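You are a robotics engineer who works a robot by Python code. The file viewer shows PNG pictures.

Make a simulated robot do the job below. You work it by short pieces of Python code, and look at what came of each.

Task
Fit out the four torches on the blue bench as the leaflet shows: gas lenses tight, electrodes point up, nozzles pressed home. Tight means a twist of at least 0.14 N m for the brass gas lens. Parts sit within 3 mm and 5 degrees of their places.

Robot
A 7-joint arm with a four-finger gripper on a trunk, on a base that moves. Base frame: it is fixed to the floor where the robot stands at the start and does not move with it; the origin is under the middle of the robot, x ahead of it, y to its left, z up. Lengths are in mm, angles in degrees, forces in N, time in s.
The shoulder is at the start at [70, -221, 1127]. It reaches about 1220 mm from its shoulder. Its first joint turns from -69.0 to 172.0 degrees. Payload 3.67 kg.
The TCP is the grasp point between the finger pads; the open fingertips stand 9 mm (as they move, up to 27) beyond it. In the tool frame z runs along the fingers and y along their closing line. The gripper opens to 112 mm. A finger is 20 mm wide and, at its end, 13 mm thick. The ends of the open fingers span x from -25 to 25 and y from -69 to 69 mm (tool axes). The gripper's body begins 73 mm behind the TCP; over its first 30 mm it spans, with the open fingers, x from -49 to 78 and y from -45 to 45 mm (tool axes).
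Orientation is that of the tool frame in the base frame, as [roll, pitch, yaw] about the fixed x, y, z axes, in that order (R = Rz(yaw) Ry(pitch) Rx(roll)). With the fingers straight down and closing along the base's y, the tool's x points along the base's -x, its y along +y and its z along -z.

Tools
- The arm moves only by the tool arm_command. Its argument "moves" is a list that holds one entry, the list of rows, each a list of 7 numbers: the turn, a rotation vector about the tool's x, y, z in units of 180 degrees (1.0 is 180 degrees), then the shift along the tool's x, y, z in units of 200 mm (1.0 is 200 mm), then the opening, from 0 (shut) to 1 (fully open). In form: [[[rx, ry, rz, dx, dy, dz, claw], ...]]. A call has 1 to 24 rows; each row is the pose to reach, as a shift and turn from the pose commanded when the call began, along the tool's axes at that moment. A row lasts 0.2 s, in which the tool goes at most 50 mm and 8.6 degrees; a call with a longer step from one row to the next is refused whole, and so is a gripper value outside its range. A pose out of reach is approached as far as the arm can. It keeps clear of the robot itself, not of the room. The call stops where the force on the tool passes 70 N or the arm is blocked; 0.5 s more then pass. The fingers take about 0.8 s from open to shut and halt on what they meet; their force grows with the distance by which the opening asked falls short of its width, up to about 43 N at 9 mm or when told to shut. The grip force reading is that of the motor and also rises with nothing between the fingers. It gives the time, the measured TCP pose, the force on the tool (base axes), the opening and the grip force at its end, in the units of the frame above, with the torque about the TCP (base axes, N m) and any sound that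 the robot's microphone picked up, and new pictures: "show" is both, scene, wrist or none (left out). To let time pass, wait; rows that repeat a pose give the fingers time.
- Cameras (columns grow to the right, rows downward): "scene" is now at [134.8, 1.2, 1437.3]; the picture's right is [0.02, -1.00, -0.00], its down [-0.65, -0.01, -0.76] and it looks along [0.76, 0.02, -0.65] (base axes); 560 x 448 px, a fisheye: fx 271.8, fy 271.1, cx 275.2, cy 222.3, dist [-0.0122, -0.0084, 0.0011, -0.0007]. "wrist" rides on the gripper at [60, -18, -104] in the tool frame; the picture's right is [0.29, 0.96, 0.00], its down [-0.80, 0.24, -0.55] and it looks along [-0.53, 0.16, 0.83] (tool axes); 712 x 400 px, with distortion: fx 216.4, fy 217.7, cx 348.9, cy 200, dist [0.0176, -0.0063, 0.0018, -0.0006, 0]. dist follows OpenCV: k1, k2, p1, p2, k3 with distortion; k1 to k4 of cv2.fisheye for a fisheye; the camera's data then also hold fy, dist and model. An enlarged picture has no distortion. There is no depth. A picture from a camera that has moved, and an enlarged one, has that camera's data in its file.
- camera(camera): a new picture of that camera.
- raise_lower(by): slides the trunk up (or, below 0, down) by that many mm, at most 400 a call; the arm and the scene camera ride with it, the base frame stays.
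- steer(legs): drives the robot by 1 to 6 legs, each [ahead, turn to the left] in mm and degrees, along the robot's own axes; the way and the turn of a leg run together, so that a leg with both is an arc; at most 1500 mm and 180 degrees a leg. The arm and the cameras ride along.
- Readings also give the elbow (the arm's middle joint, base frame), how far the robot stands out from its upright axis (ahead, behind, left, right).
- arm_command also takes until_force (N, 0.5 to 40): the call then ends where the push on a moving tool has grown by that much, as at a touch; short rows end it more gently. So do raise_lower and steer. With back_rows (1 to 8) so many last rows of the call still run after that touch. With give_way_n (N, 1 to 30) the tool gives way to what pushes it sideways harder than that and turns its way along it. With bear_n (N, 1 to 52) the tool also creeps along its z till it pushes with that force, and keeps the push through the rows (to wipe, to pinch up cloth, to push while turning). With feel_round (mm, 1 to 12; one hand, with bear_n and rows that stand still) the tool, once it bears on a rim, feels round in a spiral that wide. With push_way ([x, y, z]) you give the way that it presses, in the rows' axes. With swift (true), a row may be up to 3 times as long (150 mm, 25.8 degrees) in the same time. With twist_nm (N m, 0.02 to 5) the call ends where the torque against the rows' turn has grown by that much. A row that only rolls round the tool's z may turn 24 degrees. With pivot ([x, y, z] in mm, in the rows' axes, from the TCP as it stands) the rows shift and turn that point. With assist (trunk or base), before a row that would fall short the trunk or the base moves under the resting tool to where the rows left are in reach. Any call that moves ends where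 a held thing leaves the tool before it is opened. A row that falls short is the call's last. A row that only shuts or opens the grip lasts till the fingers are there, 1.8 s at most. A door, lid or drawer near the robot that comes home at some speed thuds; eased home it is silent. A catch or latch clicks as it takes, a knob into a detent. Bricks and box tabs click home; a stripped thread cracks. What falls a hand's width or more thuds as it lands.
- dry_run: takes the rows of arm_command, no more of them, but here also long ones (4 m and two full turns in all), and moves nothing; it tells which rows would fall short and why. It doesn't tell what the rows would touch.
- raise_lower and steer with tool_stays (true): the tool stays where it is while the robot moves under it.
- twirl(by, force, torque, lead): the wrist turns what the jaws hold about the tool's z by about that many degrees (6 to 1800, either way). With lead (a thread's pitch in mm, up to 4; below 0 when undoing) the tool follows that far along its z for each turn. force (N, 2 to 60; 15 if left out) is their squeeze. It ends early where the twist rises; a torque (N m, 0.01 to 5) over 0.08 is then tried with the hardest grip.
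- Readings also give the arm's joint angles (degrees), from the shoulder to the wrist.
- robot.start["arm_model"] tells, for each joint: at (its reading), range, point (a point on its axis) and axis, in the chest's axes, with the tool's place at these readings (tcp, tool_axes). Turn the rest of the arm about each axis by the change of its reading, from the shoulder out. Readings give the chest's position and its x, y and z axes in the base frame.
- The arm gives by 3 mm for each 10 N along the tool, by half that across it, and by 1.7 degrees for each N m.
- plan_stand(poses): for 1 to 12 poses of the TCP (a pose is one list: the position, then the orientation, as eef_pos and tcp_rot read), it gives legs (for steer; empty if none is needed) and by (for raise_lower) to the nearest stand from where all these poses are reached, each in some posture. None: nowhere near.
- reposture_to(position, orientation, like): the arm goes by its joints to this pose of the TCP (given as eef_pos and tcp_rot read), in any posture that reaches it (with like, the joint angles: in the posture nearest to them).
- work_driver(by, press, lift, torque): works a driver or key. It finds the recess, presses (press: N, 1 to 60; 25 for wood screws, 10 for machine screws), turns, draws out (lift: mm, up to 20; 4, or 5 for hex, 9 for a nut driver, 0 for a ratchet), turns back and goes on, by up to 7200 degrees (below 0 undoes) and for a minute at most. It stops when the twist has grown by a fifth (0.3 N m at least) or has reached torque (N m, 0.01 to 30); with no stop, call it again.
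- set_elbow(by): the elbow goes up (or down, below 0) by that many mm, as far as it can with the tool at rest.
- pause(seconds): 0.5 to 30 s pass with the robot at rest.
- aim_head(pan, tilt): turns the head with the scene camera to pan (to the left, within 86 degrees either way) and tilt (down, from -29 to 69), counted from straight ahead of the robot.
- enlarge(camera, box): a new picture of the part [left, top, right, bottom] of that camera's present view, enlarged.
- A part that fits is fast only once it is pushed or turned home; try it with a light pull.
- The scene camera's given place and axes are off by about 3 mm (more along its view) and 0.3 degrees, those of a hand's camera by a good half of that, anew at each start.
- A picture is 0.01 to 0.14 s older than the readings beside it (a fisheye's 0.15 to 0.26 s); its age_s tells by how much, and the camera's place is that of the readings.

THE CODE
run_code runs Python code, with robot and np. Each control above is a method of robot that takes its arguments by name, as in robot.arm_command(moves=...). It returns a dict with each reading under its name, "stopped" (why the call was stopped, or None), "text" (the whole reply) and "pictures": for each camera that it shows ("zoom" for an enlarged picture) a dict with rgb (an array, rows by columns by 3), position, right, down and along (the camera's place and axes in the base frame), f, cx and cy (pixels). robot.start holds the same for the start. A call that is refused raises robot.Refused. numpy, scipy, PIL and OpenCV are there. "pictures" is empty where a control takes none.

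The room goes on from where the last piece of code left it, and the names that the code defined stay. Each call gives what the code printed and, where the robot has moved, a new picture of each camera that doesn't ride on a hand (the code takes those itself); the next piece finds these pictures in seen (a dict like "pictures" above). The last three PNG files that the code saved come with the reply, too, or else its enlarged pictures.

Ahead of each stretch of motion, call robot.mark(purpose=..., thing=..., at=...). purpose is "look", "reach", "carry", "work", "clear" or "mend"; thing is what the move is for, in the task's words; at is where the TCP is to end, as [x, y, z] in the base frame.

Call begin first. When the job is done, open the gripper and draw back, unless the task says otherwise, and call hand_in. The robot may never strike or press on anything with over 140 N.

Request:
begin()

```text
The code runs in /workdir/runs/start0.
clock: 0.0
eef_pos: [511.3, -526.9, 1223.5]
tcp_rot: [-180.0, 0.1, -180.0]
contact_force: [0.1, 0.0, 0.0]
wrist_torque: [0.02, -0.01, 0.01]
width: 112.0
grasp_force: 0.1
joint angles: [169.6, -2.8, -40.8, 111.5, 10.0, -62.7, -44.7]
elbow: [193.6, -219.4, 1633.6]
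trunk travel left (down, up): [-575.0, 265.0]
robot x, y, heading: [-0.0, 2.1, -0.0]
stands out: [577.0, 280.0, 300.0, 605.0]
chest position: [-0.1, 0.5, 1127.1]
chest axes: [[1.0, 0.0, -0.0001], [0.0, 1.0, 0.0004], [0.0001, -0.0004, 1.0]]
head pan, tilt: [1.2, 40.6]
at 0 s; pictures: scene
```

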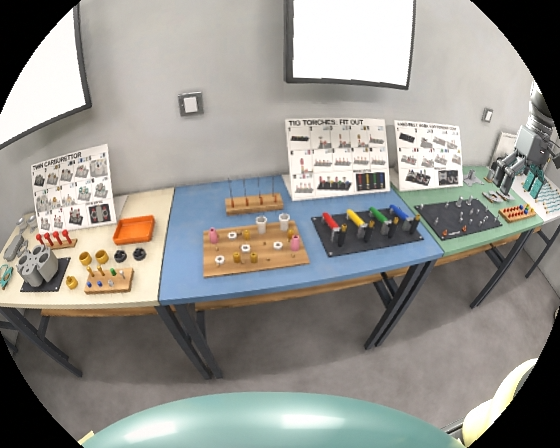

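```python
from PIL import Image
import json
print(robot.start.keys())
print({k:v for k,v in robot.start.items() if k not in('pictures','text')})
def save(p,name,scale=1):
    im=Image.fromarray(p['rgb'])
    if scale!=1: im=im.resize((int(im.width*scale),int(im.height*scale)),Image.LANCZOS)
    im.save(name)
def zoom(cam,box,name):
    r=robot.enlarge(camera=cam,box=box)
    p=r['pictures']['zoom']; save(p,name); return p
z1=zoom('scene',[280,112,395,204],'leaf.png')
print({k:(v if k!='rgb' else v.shape) for k,v in z1.items()})
z2=zoom('scene',[195,170,320,280],'parts.png')
z3=zoom('scene',[305,180,430,270],'torch.png')
```

```text
dict_keys(['stopped', 'text', 'clock', 'eef_pos', 'tcp_rot', 'contact_force', 'wrist_torque', 'width', 'grasp_force', 'joint angles', 'elbow', 'trunk travel left (down, up)', 'robot x, y, heading', 'stands out', 'chest position', 'chest axes', 'head pan, tilt', 'pictures', 'arm_model'])
{'stopped': None, 'clock': 0.0, 'eef_pos': [511.3, -526.9, 1223.5], 'tcp_rot': [-180.0, 0.1, -180.0], 'contact_force': [0.1, 0.0, 0.0], 'wrist_torque': [0.02, -0.01, 0.01], 'width': 112.0, 'grasp_force': 0.1, 'joint angles': [169.6, -2.8, -40.8, 111.5, 10.0, -62.7, -44.7], 'elbow': [193.6, -219.4, 1633.6], 'trunk travel left (down, up)': [-575.0, 265.0], 'robot x, y, heading': [-0.0, 2.1, -0.0], 'stands out': [577.0, 280.0, 300.0, 605.0], 'chest position': [-0.1, 0.5, 1127.1], 'chest axes': [[1.0, 0.0, -0.0001], [0.0, 1.0, 0.0004], [0.0001, -0.0004, 1.0]], 'head pan, tilt': [1.2, 40.6], 'arm_model': {'at': [169.6, -2.83, -40.78, 111.55, 10.04, -62.7, -44.68], 'range': [[-66.0, 170.0], [-23.0, 147.0], [-147.0, 147.0], [2.0, 144.0], [-164.0, 164.0], [-115.0, 115.0], [-172.0, 172.0]], 'point': [[69.9, -135.7, 0.1], [69.9, -221.1, 0.2], [98.0, -213.3, 153.4], [191.1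, -219.0, 507.2], [304.3, -322.1, 468.8], [510.6, -526.1, 319.3], [510.6, -526.2, 264.3]], 'axis': [[0.0, -1.0, 0.0004], [0.9836, -0.0001, -0.1805], [0.1803, 0.0498, 0.9824], [0.6357, 0.7562, -0.155], [0.6319, -0.6251, -0.4582], [-0.7033, -0.7109, 0.0], [0.0004, -0.0005, -1.0]], 'slides': [False, False, False, False, False, False, False], 'tcp': [510.7, -526.2, 97.8], 'tool_axes': [[-1.0, 0.0002, -0.0004], [0.0002, 1.0, -0.0005], [0.0004, -0.0005, -1.0]]}}
{'position': array([1.3480e+02, 1.2000e+00, 1.4373e+03]), 'right': array([ 2.030e-02, -9.998e-01, -4.000e-04]), 'down': array([-0.6507, -0.0129, -0.7592]), 'along': array([ 0.7591,  0.0157, -0.6508]), 'f': 1146.6, 'cx': -20.5, 'cy': 586.3, 'age_s': 0.213, 'rgb': (560, 560, 3)}
at 0 s; pictures: leaf.png, parts.png, torch.png
```

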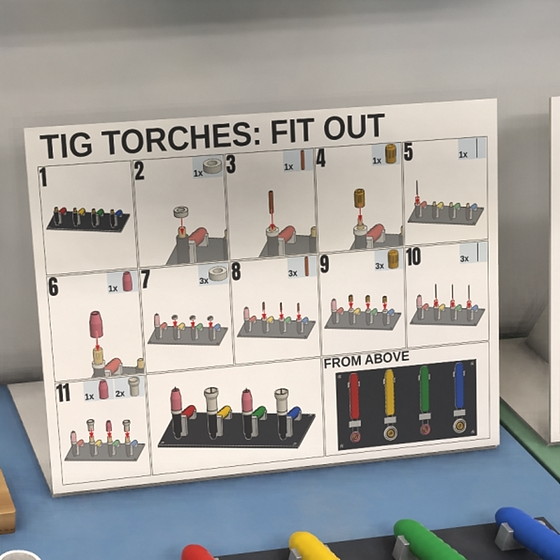

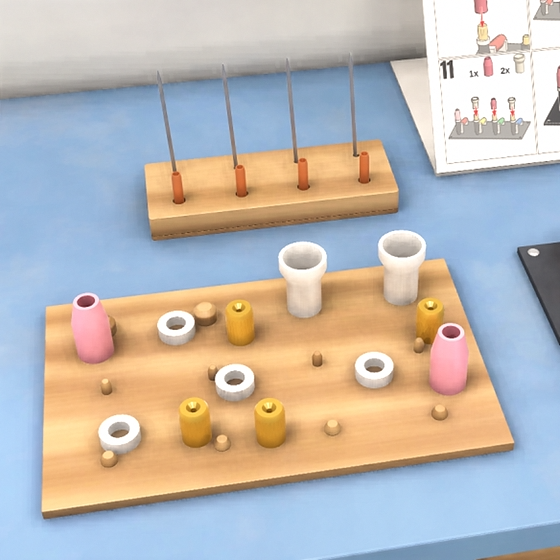

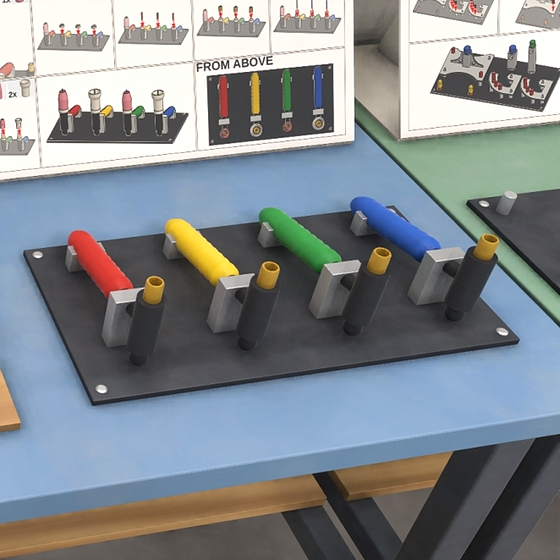

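```python
z=zoom('scene',[284,128,340,170],'l1.png')
z=zoom('scene',[328,125,392,168],'l2.png')
z=zoom('scene',[286,160,345,200],'l3.png')
```

```text
at 0 s; pictures: l1.png, l2.png, l3.png
```

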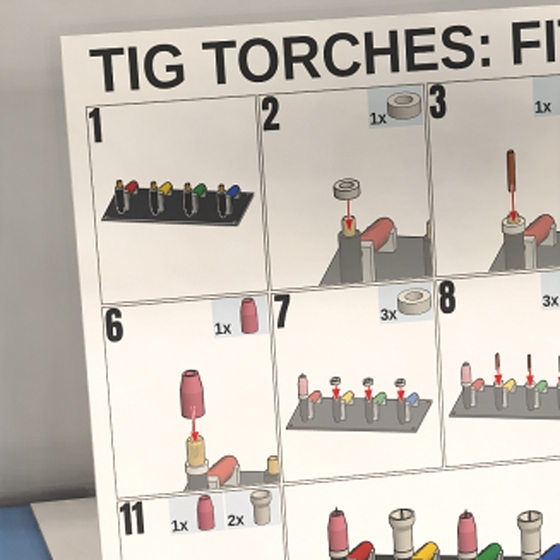

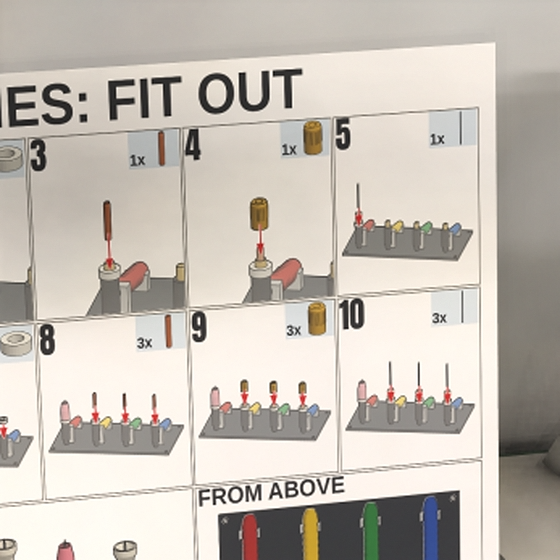

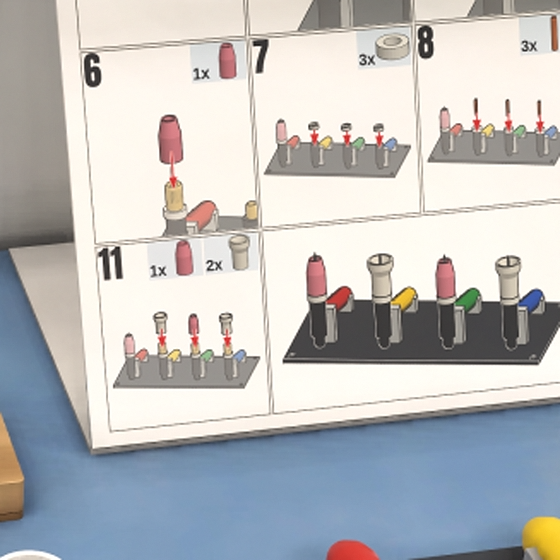

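```python
zA=zoom('scene',[222,172,286,220],'l1.png')
zB=zoom('scene',[200,215,260,275],'l2.png')
zC=zoom('scene',[250,208,310,268],'l3.png')
```

```text
at 0 s; pictures: l1.png, l2.png, l3.png
```

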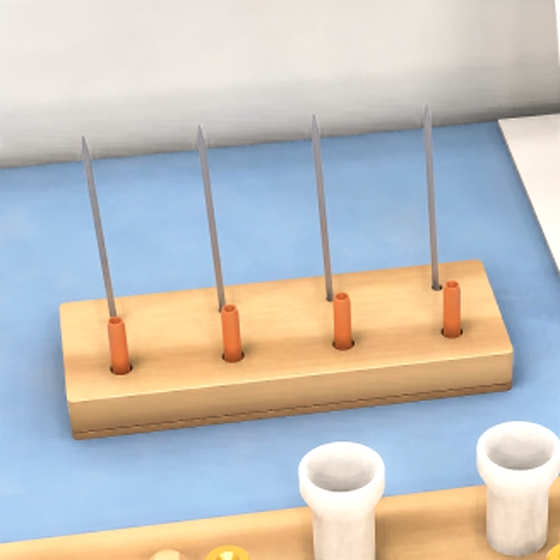

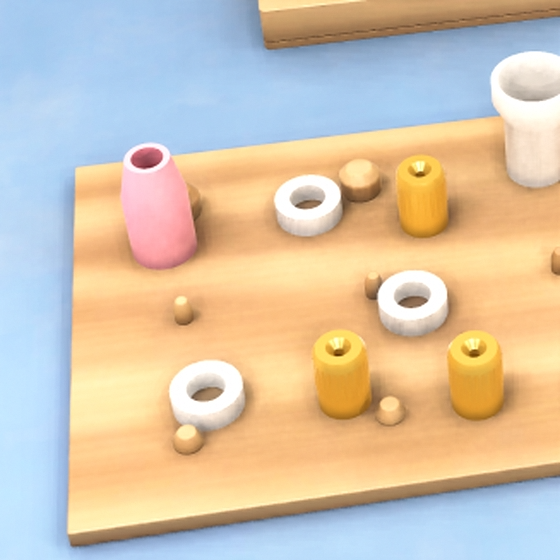

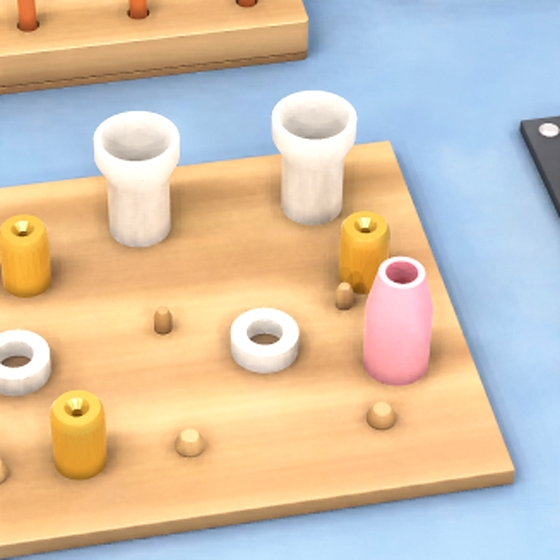

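```python
r=robot.camera(camera='wrist'); w0=r['pictures']['wrist']; save(w0,'w0.png',1.5)
print({k:(v if k!='rgb' else v.shape) for k,v in w0.items()})
s0=robot.camera(camera='scene')['pictures']['scene']
print({k:(v if k!='rgb' else v.shape) for k,v in s0.items()})
zD=zoom('scene',[312,200,372,260],'l2.png')
zE=zoom('scene',[365,195,425,255],'l3.png')
```

```text
{'position': array([ 449.1, -546. , 1327.4]), 'right': array([-2.879e-01,  9.577e-01, -5.000e-04]), 'down': array([0.7973, 0.24  , 0.5537]), 'along': array([ 0.5304,  0.1591, -0.8327]), 'f': 216.4, 'cx': 348.9, 'cy': 200.0, 'fy': 217.7, 'dist': array([ 0.0176, -0.0063,  0.0018, -0.0006,  0.    ]), 'model': 'radial', 'age_s': 0.02, 'rgb': (400, 712, 3)}
{'position': array([1.3480e+02, 1.2000e+00, 1.4373e+03]), 'right': array([ 2.030e-02, -9.998e-01, -4.000e-04]), 'down': array([-0.6507, -0.0129, -0.7592]), 'along': array([ 0.7591,  0.0157, -0.6508]), 'f': 271.8, 'cx': 275.2, 'cy': 222.3, 'fy': 271.1, 'dist': array([-0.0122, -0.0084,  0.0011, -0.0007]), 'model': 'fisheye', 'age_s': 0.213, 'rgb': (448, 560, 3)}
at 0 s; pictures: w0.png, l2.png, l3.png
```

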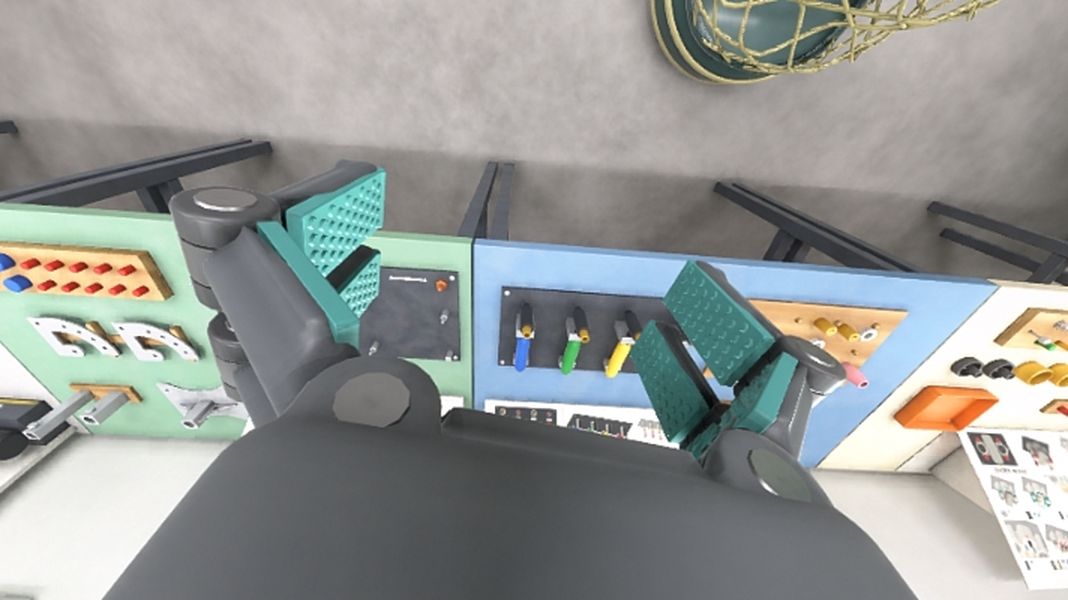

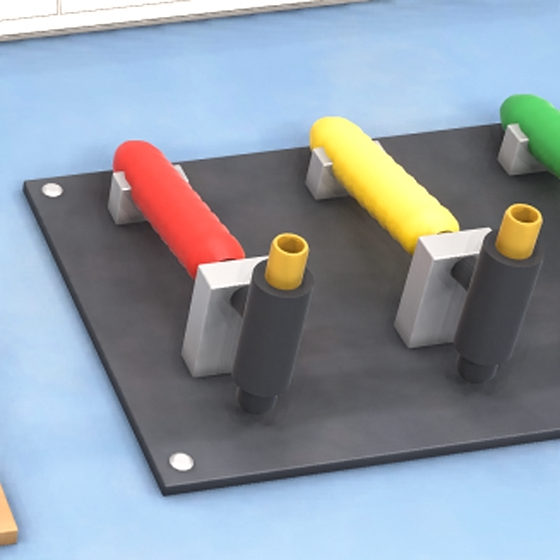

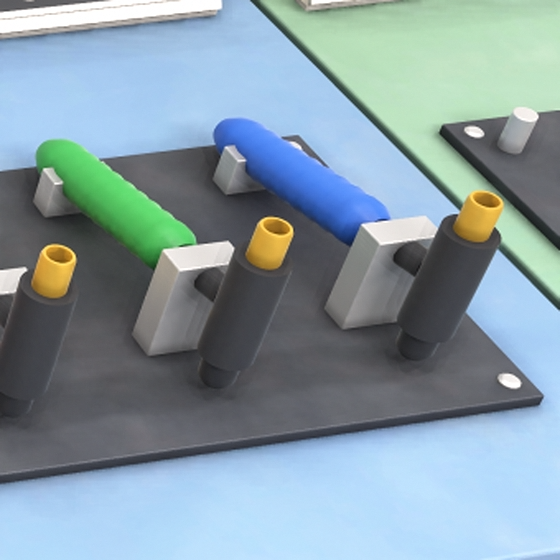

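```python
wA=zoom('wrist',[325,170,445,290],'l1.png')
wB=zoom('wrist',[160,95,290,235],'l2.png')
wC=zoom('wrist',[410,160,610,320],'l3.png')
for p in (wA,wB,wC): print({k:(v if k!='rgb' else v.shape) for k,v in p.items()})
```

```text
{'position': array([ 449.1, -546. , 1327.4]), 'right': array([-2.879e-01,  9.577e-01, -5.000e-04]), 'down': array([0.7973, 0.24  , 0.5537]), 'along': array([ 0.5304,  0.1591, -0.8327]), 'f': 724.4, 'cx': 235.4, 'cy': 99.7, 'age_s': 0.02, 'rgb': (398, 712, 3)}
{'position': array([ 449.1, -546. , 1327.4]), 'right': array([-2.879e-01,  9.577e-01, -5.000e-04]), 'down': array([0.7973, 0.24  , 0.5537]), 'along': array([ 0.5304,  0.1591, -0.8327]), 'f': 620.0, 'cx': 707.6, 'cy': 298.3, 'age_s': 0.02, 'rgb': (398, 712, 3)}
{'position': array([ 449.1, -546. , 1327.4]), 'right': array([-2.879e-01,  9.577e-01, -5.000e-04]), 'down': array([0.7973, 0.24  , 0.5537]), 'along': array([ 0.5304,  0.1591, -0.8327]), 'f': 544.1, 'cx': -45.6, 'cy': 100.2, 'age_s': 0.02, 'rgb': (398, 712, 3)}
at 0 s; pictures: l1.png, l2.png, l3.png
```

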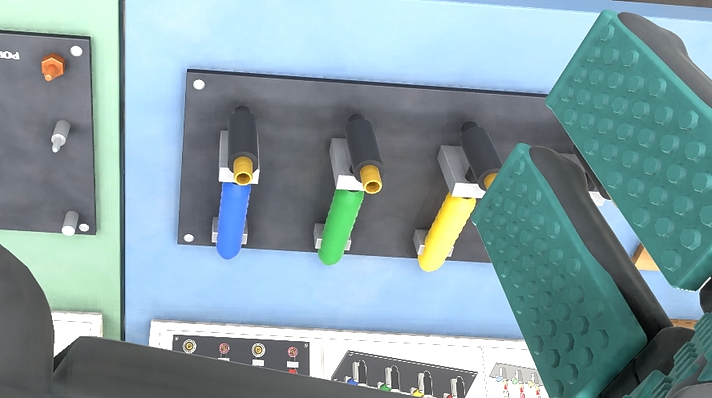

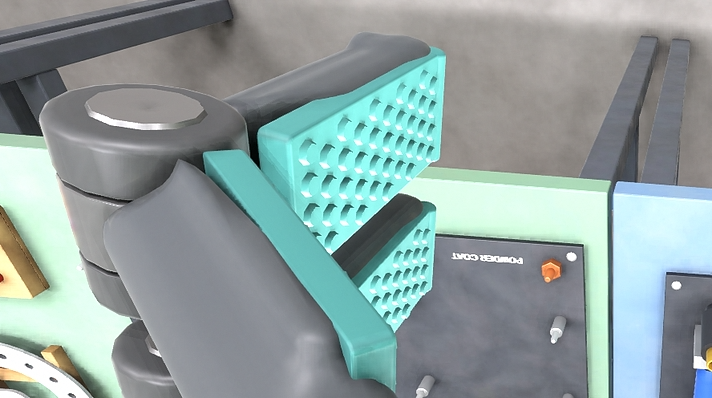

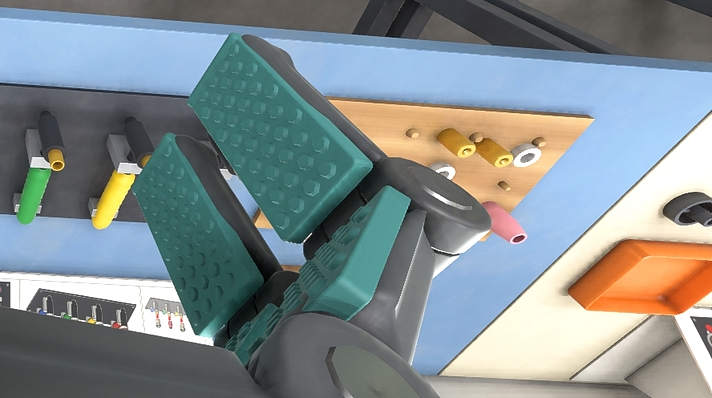

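```python
import cv2
from scipy.spatial.transform import Rotation as Rot
np.set_printoptions(precision=2,suppress=True,linewidth=150)
def ray(p,u,v):
    if 'dist' in p:
        K=np.array([[p['f'],0,p['cx']],[0,p['fy'],p['cy']],[0,0,1]])
        pt=np.array([[[u,v]]],float)
        if p['model']=='fisheye': x,y=cv2.fisheye.undistortPoints(pt,K,np.array(p['dist']))[0,0]
        else: x,y=cv2.undistortPoints(pt,K,np.array(p['dist']))[0,0]
    else:
        x=(u-p['cx'])/p['f']; y=(v-p['cy'])/p['f']
    d=x*np.array(p['right'])+y*np.array(p['down'])+np.array(p['along'])
    return np.array(p['position'],float),d/np.linalg.norm(d)
def tri(*rays):
    A=np.zeros((3,3));b=np.zeros(3)
    for o,d in rays:
        M=np.eye(3)-np.outer(d,d);A+=M;b+=M@o
    X=np.linalg.solve(A,b)
    return X,[round(float(np.linalg.norm(np.cross(X-o,d))),2) for o,d in rays]
def onz(p,u,v,z):
    o,d=ray(p,u,v); return o+d*(z-o[2])/d[2]
def proj(p,X):
    q=np.array(X,float)-p['position']; x=q@p['right']/(q@p['along']); y=q@p['down']/(q@p['along'])
    if 'dist' in p:
        K=np.array([[p['f'],0,p['cx']],[0,p['fy'],p['cy']],[0,0,1]])
        if p['model']=='fisheye': return cv2.fisheye.distortPoints(np.array([[[x,y]]]),K,np.array(p['dist']))[0,0]
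        return cv2.projectPoints(np.array([[x,y,1.]]),np.zeros(3),np.zeros(3),K,np.array(p['dist']))[0][0,0]
    return np.array([p['cx']+p['f']*x,p['cy']+p['f']*y])
print('blue top',tri(ray(zE,484,201),ray(wA,242.5,178.5)))
print('green top',tri(ray(zE,274,228),ray(wA,372.5,186.5)))
print('bolt FR',tri(ray(zE,510,380),ray(wA,199,84)))
print('plate corner',tri(ray(zE,541,398),ray(wA,187.5,71)))
print('pink',tri(ray(zB,148,156),ray(wC,518,238)))
print('ring',tri(ray(zB,206,386),ray(wC,528,156)))
print('lens',tri(ray(zB,340,345),ray(wC,503,160)))
print('lens',tri(ray(zB,475,345),ray(wC,465,150)))
print('board corner',tri(ray(zB,68,535),ray(wC,594,119)))
```

```text
blue top (array([ 758.52, -447.96,  938.94]), [0.41, 0.41])
green top (array([ 738.75, -359.02,  939.88]), [0.61, 0.61])
bolt FR (array([ 746.41, -486.22,  853.01]), [0.9, 0.9])
plate corner (array([ 739.64, -497.41,  849.48]), [0.86, 0.86])
pink (array([717.18, 199.48, 902.81]), [1.93, 1.93])
ring (array([635.16, 167.72, 865.04]), [2.37, 2.37])
lens (array([639.44, 118.05, 883.62]), [2.08, 2.08])
lens (array([640.55,  69.86, 883.12]), [2.32, 2.32])
board corner (array([577.64, 206.85, 854.34]), [1.12, 1.12])
at 0 s; pictures: none, as the robot has not moved
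```

```python
def size(p,px,X): return px*((np.array(X)-p['position'])@p['along'])/p['f']
for n,p,u,v,z in [('red',zD,289,244,939.5),('yel',zD,522,214,939.5),('grn',zE,274,228,939.5),('blu',zE,484,201,939.5),
 ('ring1',zB,206,386,864),('ring2',zB,308,195,864),('ring3',zB,413,295,864),('ring4',zC,265,332,864),
 ('lens1',zB,340,345,883),('lens2',zB,475,345,883),('lens3',zB,421,167,883),('lens4',zC,365,223,883),
 ('pink1',zB,148,156,902),('pink2',zC,402,271,902),('wh1',zC,137,142,902),('wh2',zC,314,119,902)]:
    X=onz(p,u,v,z); print(n,X,'mm/px',round(size(p,1,X),3))
print('rack corners',onz(zA,73,438,848),onz(zA,512,390,848))
def height(p,X,u,v):
    o,d=ray(p,u,v); Y,e=tri((o,d),(np.array(X,float),np.array([0,0,1.]))); return Y,e
print(height(zA,onz(zA,73,438,848),69,403),height(zA,onz(zA,512,390,848),513,352))
def Rm(rpy): return Rot.from_euler('xyz',rpy,degrees=True).as_matrix()
R0=Rm(robot.start['tcp_rot']);P0=np.array(robot.start['eef_pos'])
def toolray(p,u,v,R,P):
    o,d=ray(p,u,v); return R.T@(o-P),R.T@d
for n,p,pts,y in [('+y near',wC,[(232,34),(188,102),(364,166),(284,240)],56),('+y far',wC,[(168,134),(131,191),(280,296),(201,338)],56),('-y near',wB,[(444,52),(439,160),(292,140)],-56),('-y far',wB,[(435,205),(432,289)],-56)]:
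    for u,v in pts:
        o,d=toolray(p,u,v,R0,P0); print(n,o+d*(y-o[1])/d[1])
```

```text
red [ 704.15 -183.03  939.5 ] mm/px 0.361
yel [ 722.55 -271.36  939.5 ] mm/px 0.367
grn [ 740.12 -359.42  939.5 ] mm/px 0.387
blu [ 758.45 -447.58  939.5 ] mm/px 0.393
ring1 [639.12 169.13 864.  ] mm/px 0.363
ring2 [740.62 146.32 864.  ] mm/px 0.4
ring3 [686.25  98.67 864.  ] mm/px 0.38
ring4 [700.14   4.21 864.  ] mm/px 0.384
lens1 [642.72 119.03 883.  ] mm/px 0.358
lens2 [643.69  70.7  883.  ] mm/px 0.358
lens3 [737.39  99.43 883.  ] mm/px 0.392
lens4 [742.14 -34.47 883.  ] mm/px 0.393
pink1 [720.85 200.73 902.  ] mm/px 0.381
pink2 [695.26 -46.29 902.  ] mm/px 0.37
wh1 [767.19  56.08 902.  ] mm/px 0.397
wh2 [782.92 -14.24 902.  ] mm/px 0.402
rack corners [852.69 182.93 848.  ] [891.34 -12.84 848.  ]
(array([852.75, 182.66, 867.76]), [0.28, 0.28]) (array([891.34, -12.85, 869.73]), [0.01, 0.01])
+y near [27.42 56.    5.37]
+y near [ 8.37 56.    5.38]
+y near [ 28.25  56.   -40.66]
+y near [  9.54  56.   -39.15]
+y far [-1.55 56.    5.14]
+y far [-21.73  56.     5.18]
+y far [  2.94  56.   -45.76]
+y far [-18.39  56.   -40.29]
-y near [ 26.11 -56.     9.14]
-y near [  5.28 -56.    10.13]
-y near [ 26.88 -56.   -37.92]
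-y far [ -4.26 -56.     9.47]
-y far [-26.05 -56.    10.96]
at 0 s; pictures: none, as the robot has not moved
```

```python
for n,p,u,v,z in [('pegM1',zB,188,432,863),('pegM2',zB,390,403,863),('pegM3',zC,189,436,863),('pegM4',zC,381,408,863),
 ('pegS1',zB,182,301,864),('pegS2',zB,373,276,864),('pegS3',zC,163,312,864),('pegS4',zC,344,287,864),('pegB2',zB,359,172,863)]:
    print(n,onz(p,u,v,z))
for (u,v,ut,vt) in [(121,369,116,320),(233,356,230,308),(344,344,343,296),(452,332,452,284)]:
    X=onz(zA,u,v,868.5); print('collet',X,height(zA,X,ut,vt),size(zA,1,X))
for (u,v,ut,vt) in [(223,310,200,123),(330,299,314,113),(437,288,427,103)]:
    X=onz(zA,u,v,868.5); print('electrode',X,height(zA,X,ut,vt))
print('block top',tri(ray(zE,372,246),ray(wA,258,170)),tri(ray(zE,361,221),ray(wA,258,183)))
X=onz(zD,289,244,939.5); print('head top',height(zD,X,283,279))
X=onz(zB,148,156,902); print('pink bottom',height(zB,X,163,242))
X=onz(zB,340,345,883); print('lens bottom',height(zB,X,344,397))
X=onz(zB,206,386,864); print('ring bottom',height(zB,X,208,404))
X=onz(zC,137,142,902); print('white bottom',height(zC,X,140,222))
print(robot.dry_run.__doc__)
```

```text
pegM1 [618.29 171.97 863.  ]
pegM2 [633.24 101.6  863.  ]
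pegM3 [647.39  31.34 863.  ]
pegM4 [662.59 -39.21 863.  ]
pegS1 [681.37 185.78 864.  ]
pegS2 [696.   115.03 864.  ]
pegS3 [710.21  43.91 864.  ]
pegS4 [725.5  -26.53 864.  ]
pegB2 [755.64 127.81 863.  ]
collet [876.85 162.74 868.5 ] (array([876.91, 162.47, 895.48]), [0.28, 0.28]) 0.4480393240804603
collet [887.48 113.52 868.5 ] (array([887.51, 113.29, 895.05]), [0.23, 0.23]) 0.45153313324085365
collet [897.51  63.93 868.5 ] (array([897.53,  63.72, 895.14]), [0.21, 0.21]) 0.45480575640411847
collet [907.66  14.99 868.5 ] (array([907.66,  15.01, 895.23]), [0.01, 0.01]) 0.45812663213405075
electrode [922.75 121.64 868.5 ] (array([922.52, 123.09, 968.24]), [1.47, 1.47])
electrode [932.49  72.51 868.5 ] (array([932.34,  74.15, 967.93]), [1.65, 1.65])
electrode [942.37  22.7  868.5 ] (array([942.31,  24.72, 967.61]), [2.02, 2.02])
block top (array([ 781.89, -428.01,  895.4 ]), [0.59, 0.59]) (array([ 790.83, -425.24,  900.65]), [1.24, 1.24])
head top (array([ 704.05, -183.34,  922.64]), [0.32, 0.32])
pink bottom (array([720.68, 201.24, 856.41]), [0.53, 0.53])
lens bottom (array([642.59, 119.58, 855.3 ]), [0.56, 0.56])
ring bottom (array([639.03, 169.4 , 854.35]), [0.29, 0.29])
white bottom (array([767.18,  56.18, 859.03]), [0.1, 0.1])
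None
at 0 s; pictures: none, as the robot has not moved
```

```python
zG=zoom('scene',[480,120,560,215],'l1.png')
print('leaflet BL',onz(z1,51,497,848),'BR',onz(z1,499,452,848))
for X,u,v in [(onz(zE,345,328,852),372,246),(onz(zD,197,376,852),212,291),(onz(zD,182,352,852),197,266)]:
    print('block',X,height(zE if u==372 else zD,X,u,v))
# leaflet top-left: in the plane through BL square to BL-BR
BL=onz(z1,51,497,848);BR=onz(z1,499,452,848);e=(BR-BL)/np.linalg.norm(BR-BL)
o,d=ray(z1,25,128); t=((BL-o)@e)/(d@e); print('TL',o+t*d)
o,d=ray(z1,497,98); t=((BR-o)@e)/(d@e); print('TR',o+t*d)
print('wall foot',onz(z2,10,97,848),onz(z2,380,62,848))
```

```text
leaflet BL [942.56 -44.26 848.  ] BR [1020.25 -455.7   848.  ]
block [ 779.56 -430.21  852.  ] (array([ 780.53, -428.75,  896.46]), [1.75, 1.75])
block [ 724.25 -165.07  852.  ] (array([ 724.34, -164.76,  897.47]), [0.33, 0.33])
block [ 737.72 -161.02  852.  ] (array([ 737.78, -160.8 ,  898.15]), [0.23, 0.23])
TL [1089.97  -16.42 1112.01]
TR [1174.6  -426.56 1111.39]
wall foot [1059.38  348.23  848.  ] [1129.17    3.95  848.  ]
at 0 s; pictures: l1.png
```

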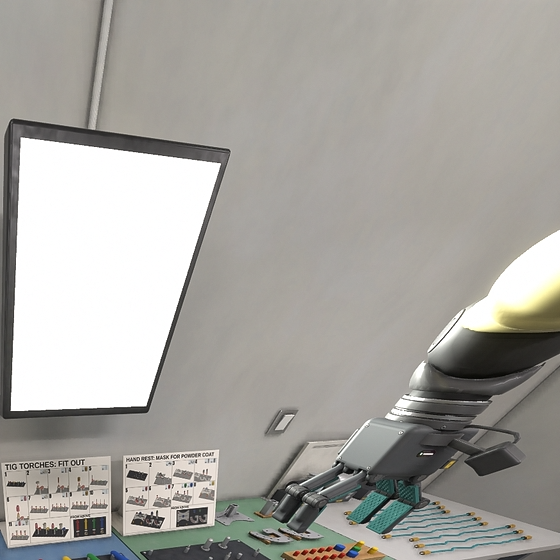

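```python
obj={'ring1':(639.1,169.1),'ring2':(740.6,146.3),'ring3':(686.3,98.7),'ring4':(700.1,4.2),
'lens1':(642.7,119),'lens2':(643.7,70.7),'lens3':(737.4,99.4),'lens4':(742.1,-34.5),
'pink1':(720.9,200.7),'pink2':(695.3,-46.3),'wh1':(767.2,56.1),'wh2':(782.9,-14.2),
'pegM1':(618.3,172),'pegM2':(633.2,101.6),'pegM3':(647.4,31.3),'pegM4':(662.6,-39.2),
'pegS1':(681.4,185.8),'pegS2':(696,115),'pegS3':(710.2,43.9),'pegS4':(725.5,-26.5),'pegB2':(755.6,127.8),'pegB1':(741,198.5)}
prof={'ring':[(9.5,13.2)],'lens':[(29,9.4)],'pink':[(30,12.8),(47,9)],'wh':[(33,12.8),(47,17)],'pegM':[(8,5.5)],'pegS':[(10,3.6)],'pegB':[(8,8.3)]}
def thick(h): return np.interp(h,[0,30,38,62],[13,18,28,28])
def clear(name,psi,w,tip,gone=()):
    c=np.array(obj[name]);a=np.radians(psi);ex=np.array([np.cos(a),np.sin(a)]);ey=np.array([np.sin(a),-np.cos(a)])
    best=(99,None)
    wg={'ri':24,'le':15,'pi':23,'wh':32}[name[:2]]
    for n,q in obj.items():
        if n==name or n in gone: continue
        d=np.array(q)-c;x=abs(d@ex);y=abs(d@ey)
        for h,r in prof[n[:-1]]:
            if h+1<tip: continue
            dx=max(x-26,0);dy=max(wg/2-y,y-(w/2+thick(h-tip)),0)
            g=np.hypot(dx,dy)-r
            if g<best[0]:best=(round(float(g),1),n)
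    return best
for n in ['ring1','ring2','ring3','ring4']:
    print(n,[(p,clear(n,p,34,2)[0]) for p in range(90,270,10)])
print('after lens1,pink1 gone')
for n in ['ring1','ring2','ring3','ring4']:
    print(n,[(p,clear(n,p,34,2,('lens1','pink1'))[0]) for p in range(90,270,10)])
print('after lens1,pink2 gone')
for n in ['ring2','ring4']:
    print(n,[(p,clear(n,p,34,2,('lens1','pink2'))[0]) for p in range(90,270,10)])
rings=('ring1','ring2','ring3','ring4')
for n in ['lens1','lens2','lens3','lens4']:
    print(n,[(p,clear(n,p,28,14)[0]) for p in range(90,270,10)])

def Rpsi(psi): return Rm([180,0,psi])
last=robot.start
def pose(r=None):
    r=r or last; return np.array(r['eef_pos'],float),Rm(r['tcp_rot'])
def row(P0,R0,P,R,w):
    rv=Rot.from_matrix(R0.T@R).as_rotvec(degrees=True)/180
    return [*map(float,rv),*map(float,R0.T@(np.array(P)-P0)/200),float(np.clip(w/112,0,1))]
for P,psi in [([639,169,884],180),([700,4,884],100),([877,162,915],45),([877,162,915],-45),([877,162,915],10),([912,172,980],180),([942,23,980],180),([758,-448,960],180),([758,-448,960],10)]:
    P0,R0=pose()
    r=robot.dry_run(moves=[[row(P0,R0,[P[0],P[1],1100],Rpsi(180+(((psi-180)+180)%360-180)/2),112),row(P0,R0,P,Rpsi(psi),112)]])
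    print(P,psi,r['text'])
```

```text
ring1 [(90, -5.5), (100, -5.5), (110, -5.5), (120, -5.5), (130, -5.5), (140, -4.6), (150, -2.0), (160, 1.9), (170, 4.8), (180, 3.6), (190, 0.0), (200, -3.3), (210, -5.5), (220, -5.5), (230, -5.5), (240, -5.5), (250, -5.5), (260, -5.5)]
ring2 [(90, -8.3), (100, -7.9), (110, -4.1), (120, -0.0), (130, -1.5), (140, -5.5), (150, -4.8), (160, -8.3), (170, -8.3), (180, -8.3), (190, -8.3), (200, -8.3), (210, -8.3), (220, -8.3), (230, -8.3), (240, -8.3), (250, -8.3), (260, -8.3)]
ring3 [(90, -1.3), (100, -4.2), (110, -3.6), (120, -3.6), (130, -3.6), (140, -3.6), (150, -3.6), (160, -3.6), (170, -3.6), (180, -3.6), (190, -3.6), (200, -3.6), (210, -4.3), (220, -0.3), (230, -0.9), (240, 0.0), (250, 3.9), (260, -0.1)]
ring4 [(90, 1.1), (100, 5.0), (110, 4.3), (120, -0.3), (130, -3.1), (140, -6.2), (150, -7.9), (160, -4.9), (170, -3.4), (180, -3.6), (190, -5.1), (200, -8.2), (210, -5.6), (220, -2.6), (230, 3.0), (240, 2.4), (250, -0.6), (260, -3.6)]
after lens1,pink1 gone
ring1 [(90, -5.5), (100, -5.5), (110, -5.5), (120, -5.5), (130, -5.5), (140, -4.6), (150, -1.4), (160, 2.1), (170, 5.7), (180, 3.6), (190, 0.0), (200, -3.3), (210, -5.5), (220, -5.5), (230, -5.5), (240, -5.5), (250, -5.5), (260, -5.5)]
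ring2 [(90, -8.3), (100, -7.9), (110, -4.1), (120, -0.0), (130, -1.5), (140, -5.5), (150, -4.8), (160, -8.3), (170, -8.3), (180, -8.3), (190, -8.3), (200, -8.3), (210, -8.3), (220, -8.3), (230, -8.3), (240, -8.3), (250, -8.3), (260, -8.3)]
ring3 [(90, -1.3), (100, -3.6), (110, -3.6), (120, -3.6), (130, -3.6), (140, -3.6), (150, -3.6), (160, -3.6), (170, -3.6), (180, -3.6), (190, -3.6), (200, -3.6), (210, -0.9), (220, 2.1), (230, -0.9), (240, 0.0), (250, 3.9), (260, -0.1)]
ring4 [(90, 1.1), (100, 5.0), (110, 4.3), (120, -0.3), (130, -3.1), (140, -6.2), (150, -7.9), (160, -4.9), (170, -3.4), (180, -3.6), (190, -5.1), (200, -8.2), (210, -5.6), (220, -2.6), (230, 3.0), (240, 2.4), (250, -0.6), (260, -3.6)]
after lens1,pink2 gone
ring2 [(90, -8.3), (100, -7.9), (110, -4.1), (120, -0.0), (130, -1.5), (140, -5.5), (150, -4.8), (160, -8.3), (170, -8.3), (180, -8.3), (190, -8.3), (200, -8.3), (210, -8.3), (220, -8.3), (230, -8.3), (240, -8.3), (250, -8.3), (260, -8.3)]
ring4 [(90, 1.1), (100, 5.0), (110, 4.3), (120, -0.3), (130, -1.7), (140, 2.0), (150, 4.5), (160, 4.8), (170, 0.7), (180, -3.6), (190, -0.3), (200, -1.1), (210, -1.0), (220, 3.7), (230, 4.3), (240, 2.4), (250, -0.6), (260, -3.6)]
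lens1 [(90, 13.8), (100, 12.3), (110, 10.3), (120, 6.9), (130, 2.3), (140, -0.4), (150, 2.4), (160, 6.1), (170, 8.5), (180, 9.4), (190, 8.8), (200, 6.8), (210, 3.4), (220, -0.2), (230, 1.2), (240, 5.9), (250, 9.6), (260, 12.0)]
lens2 [(90, 13.8), (100, 12.3), (110, 10.3), (120, 6.9), (130, 2.3), (140, -0.4), (150, 2.4), (160, 6.1), (170, 8.5), (180, 9.4), (190, 8.8), (200, 6.8), (210, 3.4), (220, -0.2), (230, 1.2), (240, 5.9), (250, 9.6), (260, 12.0)]
lens3 [(90, 0.3), (100, 4.8), (110, 7.9), (120, 9.6), (130, 9.4), (140, 7.7), (150, 4.5), (160, -0.2), (170, -6.0), (180, -8.5), (190, -4.9), (200, -1.9), (210, -0.4), (220, -0.4), (230, -2.1), (240, -5.3), (250, -8.6), (260, -5.5)]
lens4 [(90, -12.0), (100, -9.0), (110, -7.5), (120, -7.3), (130, -8.4), (140, -11.0), (150, -14.8), (160, -11.6), (170, -6.3), (180, -2.2), (190, 0.7), (200, 2.4), (210, 3.0), (220, 1.3), (230, -1.2), (240, -5.0), (250, -10.0), (260, -15.6)]
[639, 169, 884] 180 would fall short: row 1, 2 (row 1: the arm would meet the robot's body; short by 558.0 mm and 0.0 degrees; another posture of the arm reaches the last pose; with assist the robot looks for a place from which the rows are in reach)
[700, 4, 884] 100 every row is in reach
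[877, 162, 915] 45 every row is in reach
[877, 162, 915] -45 every row is in reach
[877, 162, 915] 10 would fall short: row 2 (row 2: the arm would meet the robot's body; short by 53.0 mm and 24.0 degrees; another posture of the arm reaches the last pose; with assist the robot looks for a place from which the rows are in reach)
[912, 172, 980] 180 every row is in reach
[942, 23, 980] 180 every row is in reach
[758, -448, 960] 180 every row is in reach
[758, -448, 960] 10 every row is in reach
at 0 s; pictures: scene
```

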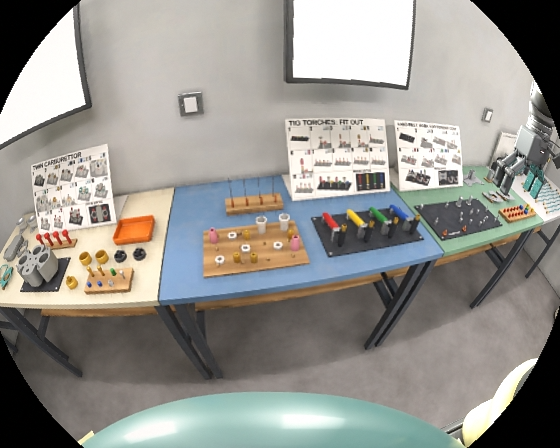

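```python
am=robot.start['arm_model'];q0=np.array(am['at']);PT=np.array(am['point']);AX=np.array(am['axis']);RG=np.array(am['range'])
def fk(q,chest=np.array([0,0.5,1127.1])):
    R=np.eye(3);t=np.zeros(3);pts=[]
    for i in range(7):
        pts.append(R@PT[i]+t+chest)
        Ri=Rot.from_rotvec(AX[i]/np.linalg.norm(AX[i])*np.radians(q[i]-q0[i])).as_matrix()
        t=t+R@(PT[i]-Ri@PT[i]);R=R@Ri
    return R@np.array(am['tcp'])+t+chest,R@np.array(am['tool_axes']).T,pts
from scipy.optimize import least_squares
def ik(P,R,qi,chest=np.array([0,0.5,1127.1]),wq=0.02):
    def f(q):
        p,r,_=fk(q,chest); return np.r_[p-P,Rot.from_matrix(r.T@R).as_rotvec(degrees=True)*5,wq*(q-qi)]
    s=least_squares(f,np.clip(qi,RG[:,0]+.1,RG[:,1]-.1),bounds=(RG[:,0],RG[:,1]));return s.x,np.linalg.norm(s.fun[:6])
for P,psi in [([700,4,884],100),([639,169,884],170),([877,162,915],45),([912,172,980],180),([704,-183,960],180),([758,-448,960],180)]:
    q,e=ik(np.array(P,float),Rpsi(psi),q0); print(P,psi,q,round(e,2),'elbow',fk(q)[2][3])
def dry(wps):
    P0,R0=pose(); return robot.dry_run(moves=[[row(P0,R0,P,Rpsi(psi),112) for P,psi in wps]])['text']
print(dry([([600,-300,1100],150),([700,4,980],100),([700,4,884],100),([704,-183,980],100),([877,162,980],45),([704,-183,980],45),([642,119,980],100),([642,119,900],100)]))
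print(dry([([600,-300,1100],170),([639,169,980],170),([639,169,884],170),([704,-183,980],170),([877,162,980],170),([704,-183,980],170),([642,119,980],170),([642,119,900],170)]))
print(robot.plan_stand(poses=[[639,169,884,180,0,170],[877,162,915,180,0,45],[758,-448,960,180,0,180],[942,23,1060,180,0,180]]))
```

```text
[700, 4, 884] 100 [141.49 -23.     6.77 104.75  23.53 -35.31  80.49] 0.03 elbow [ 395.3   -13.23 1477.83]
[639, 169, 884] 170 [141.86 -23.    26.31 101.52   0.23 -34.86  44.2 ] 0.02 elbow [ 387.35   -2.29 1478.47]
[877, 162, 915] 45 [123.43 -23.    11.27  62.48   3.28 -58.07 158.6 ] 0.03 elbow [ 486.83  -10.67 1359.41]
[912, 172, 980] 180 [122.13 -23.     9.9   51.71   3.69 -67.69  23.31] 0.02 elbow [ 492.35  -11.46 1349.96]
[704, -183, 960] 180 [145.34 -19.78 -11.72 109.53  34.65 -43.1  -25.46] 0.0 elbow [ 379.09  -51.4  1511.4 ]
[758, -448, 960] 180 [137.21   0.71 -25.29  95.57  22.84 -46.68 -35.68] 0.0 elbow [ 447.27 -242.43 1486.29]
every row is in reach
every row is in reach
{'stopped': None, 'text': 'legs: [[0.0, 26.6], [167.7, 0.0], [0.0, -26.6]]\nby: 0.0', 'legs': [[0.0, 26.6], [167.7, 0.0], [0.0, -26.6]], 'by': 0.0, 'pictures': {}}
at 0 s; pictures: scene
```

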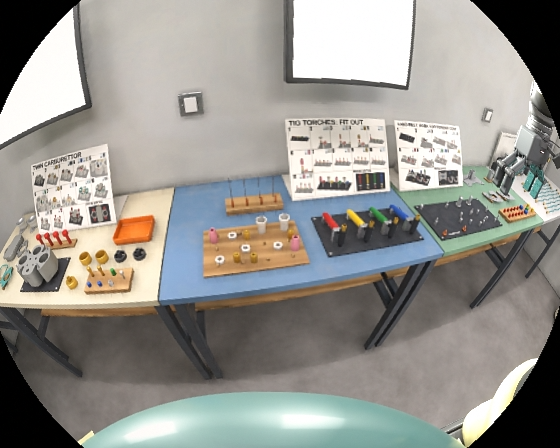

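```python
from scipy.spatial.transform import Slerp
from scipy.ndimage import gaussian_filter1d, map_coordinates, gaussian_filter
W_cmd=112.
def brief(r):
    print('stop',r.get('stopped'),'| pos',r['eef_pos'],'rot',r['tcp_rot'],'F',r['contact_force'],'T',r['wrist_torque'],'w',r['width'],'gf',r['grasp_force'],'t',r['clock'])
    std={'clock','eef_pos','tcp_rot','contact_force','wrist_torque','width','grasp_force','joint angles','elbow','trunk travel left (down, up)','robot x, y, heading','stands out','chest position','chest axes','head pan, tilt'}
    for l in r['text'].split('\n'):
        if l.split(':')[0] not in std and l.strip(): print('   >',l)
def cmd(rows,quiet=False,**kw):
    global last,W_cmd
    r=robot.arm_command(moves=[rows],**kw); last=r; W_cmd=rows[-1][6]*112
    if not quiet: brief(r)
    return r
def plan(pts,R1=None,w=None,vmax=46,amax=8.0,blend=20,rspan=(0,1),wspan=(0,1),nmin=2):
    P0,R0=pose(); R1=R0 if R1 is None else R1; w=W_cmd if w is None else w
    Q=np.array([P0]+[np.array(p,float) for p in pts]); L=np.r_[0,np.cumsum(np.linalg.norm(np.diff(Q,axis=0),axis=1)+1e-6)]
    N=600;s=np.linspace(0,L[-1],N);D=np.stack([np.interp(s,L,Q[:,k]) for k in range(3)],1)
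    if len(Q)>2 and blend>0:
        sg=blend/2/(L[-1]/N);pad=min(int(4*sg)+1,N-1)
        E=np.r_[2*D[0]-D[pad:0:-1],D,2*D[-1]-D[-2:-pad-2:-1]]
        D=gaussian_filter1d(E,sg,axis=0)[pad:pad+N]; D[0]=Q[0];D[-1]=Q[-1]
    rv=Rot.from_matrix(R0.T@R1).as_rotvec(degrees=True);ang=np.linalg.norm(rv)
    u=np.linspace(0,1,N);fr=np.clip((u-rspan[0])/(rspan[1]-rspan[0]),0,1);fw=np.clip((u-wspan[0])/(wspan[1]-wspan[0]),0,1)
    cost=np.r_[0,np.cumsum(np.maximum(np.linalg.norm(np.diff(D,axis=0),axis=1)/vmax,np.diff(fr)*ang/amax)+1e-9)]
    for n in range(nmin,200):
        v=np.minimum(1,np.minimum(np.arange(1,n+1),np.arange(n,0,-1))/2.5)
        if v.sum()>=cost[-1]: break
    c=np.cumsum(v)/v.sum()*cost[-1];uu=np.interp(c,cost,u)
    out=[]
    for x in uu:
        P=np.array([np.interp(x,u,D[:,k]) for k in range(3)])
        out.append((P,R0@Rot.from_rotvec(rv*np.interp(x,u,fr),degrees=True).as_matrix(),W_cmd+(w-W_cmd)*np.interp(x,u,fw)))
    return out
def go(pts,R1=None,w=None,check=False,kw={},quiet=False,**pk):
    pl=plan(pts,R1,w,**pk);P0,R0=pose()
    while pl:
        part,pl=pl[:24],pl[24:]
        rows=[row(P0,R0,*x) for x in part]
        if check:
            t=robot.dry_run(moves=[rows])['text']
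            if 'every row' not in t: print('DRY',t); return None
        r=cmd(rows,quiet=quiet,**kw)
        if r['stopped']: break
        P0,R0=part[-1][:2]
    return r
def wz(X,half=22,cam='wrist'):
    p=robot.camera(camera=cam)['pictures'][cam]
    u,v=proj(p,X); d=(np.array(X)-p['position'])@p['along']; h=max(half*p['f']/d,(400 if cam=='wrist' else 448)/12)
    hw=h*(712/400 if cam=='wrist' else 1)
    H,Wd=p['rgb'].shape[:2]
    z=robot.enlarge(camera=cam,box=[float(max(u-hw,0)),float(max(v-h,0)),float(min(u+hw,Wd)),float(min(v+h,H))])['pictures']['zoom']
    z['tcp']=pose(); return z
robot.mark(purpose='reach',thing='white ring for the red torch',at=[700,4,882])
r=go([[690,-30,1000],[700,4,965]],Rpsi(102),36,check=True)
print(r['joint angles'],r['elbow'])
w1=robot.camera(camera='wrist')['pictures']['wrist'];w1['tcp']=pose();save(w1,'w0.png',1.5)
a1=wz([700,4,864],35);save(a1,'l1.png',1.5)
g1=wz([700,4,975],60,'scene');save(g1,'l2.png',1.5)
```

```text
stop None | pos [698.8, 5.5, 966.1] rot [-179.8, 0.1, 102.0] F [0.7, 0.0, -0.7] T [-0.03, 0.0, -0.02] w 36.6 gf 0.0 t 4.0
   > joints allow a turn about the tool's z of: [0.0, -320.0]
[146.9, -13.5, 14.5, 104.4, 4.7, -40.6, 93.9] [374.3, -91.1, 1531.0]
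at 4 s; pictures: scene, w0.png, l1.png, l2.png
```

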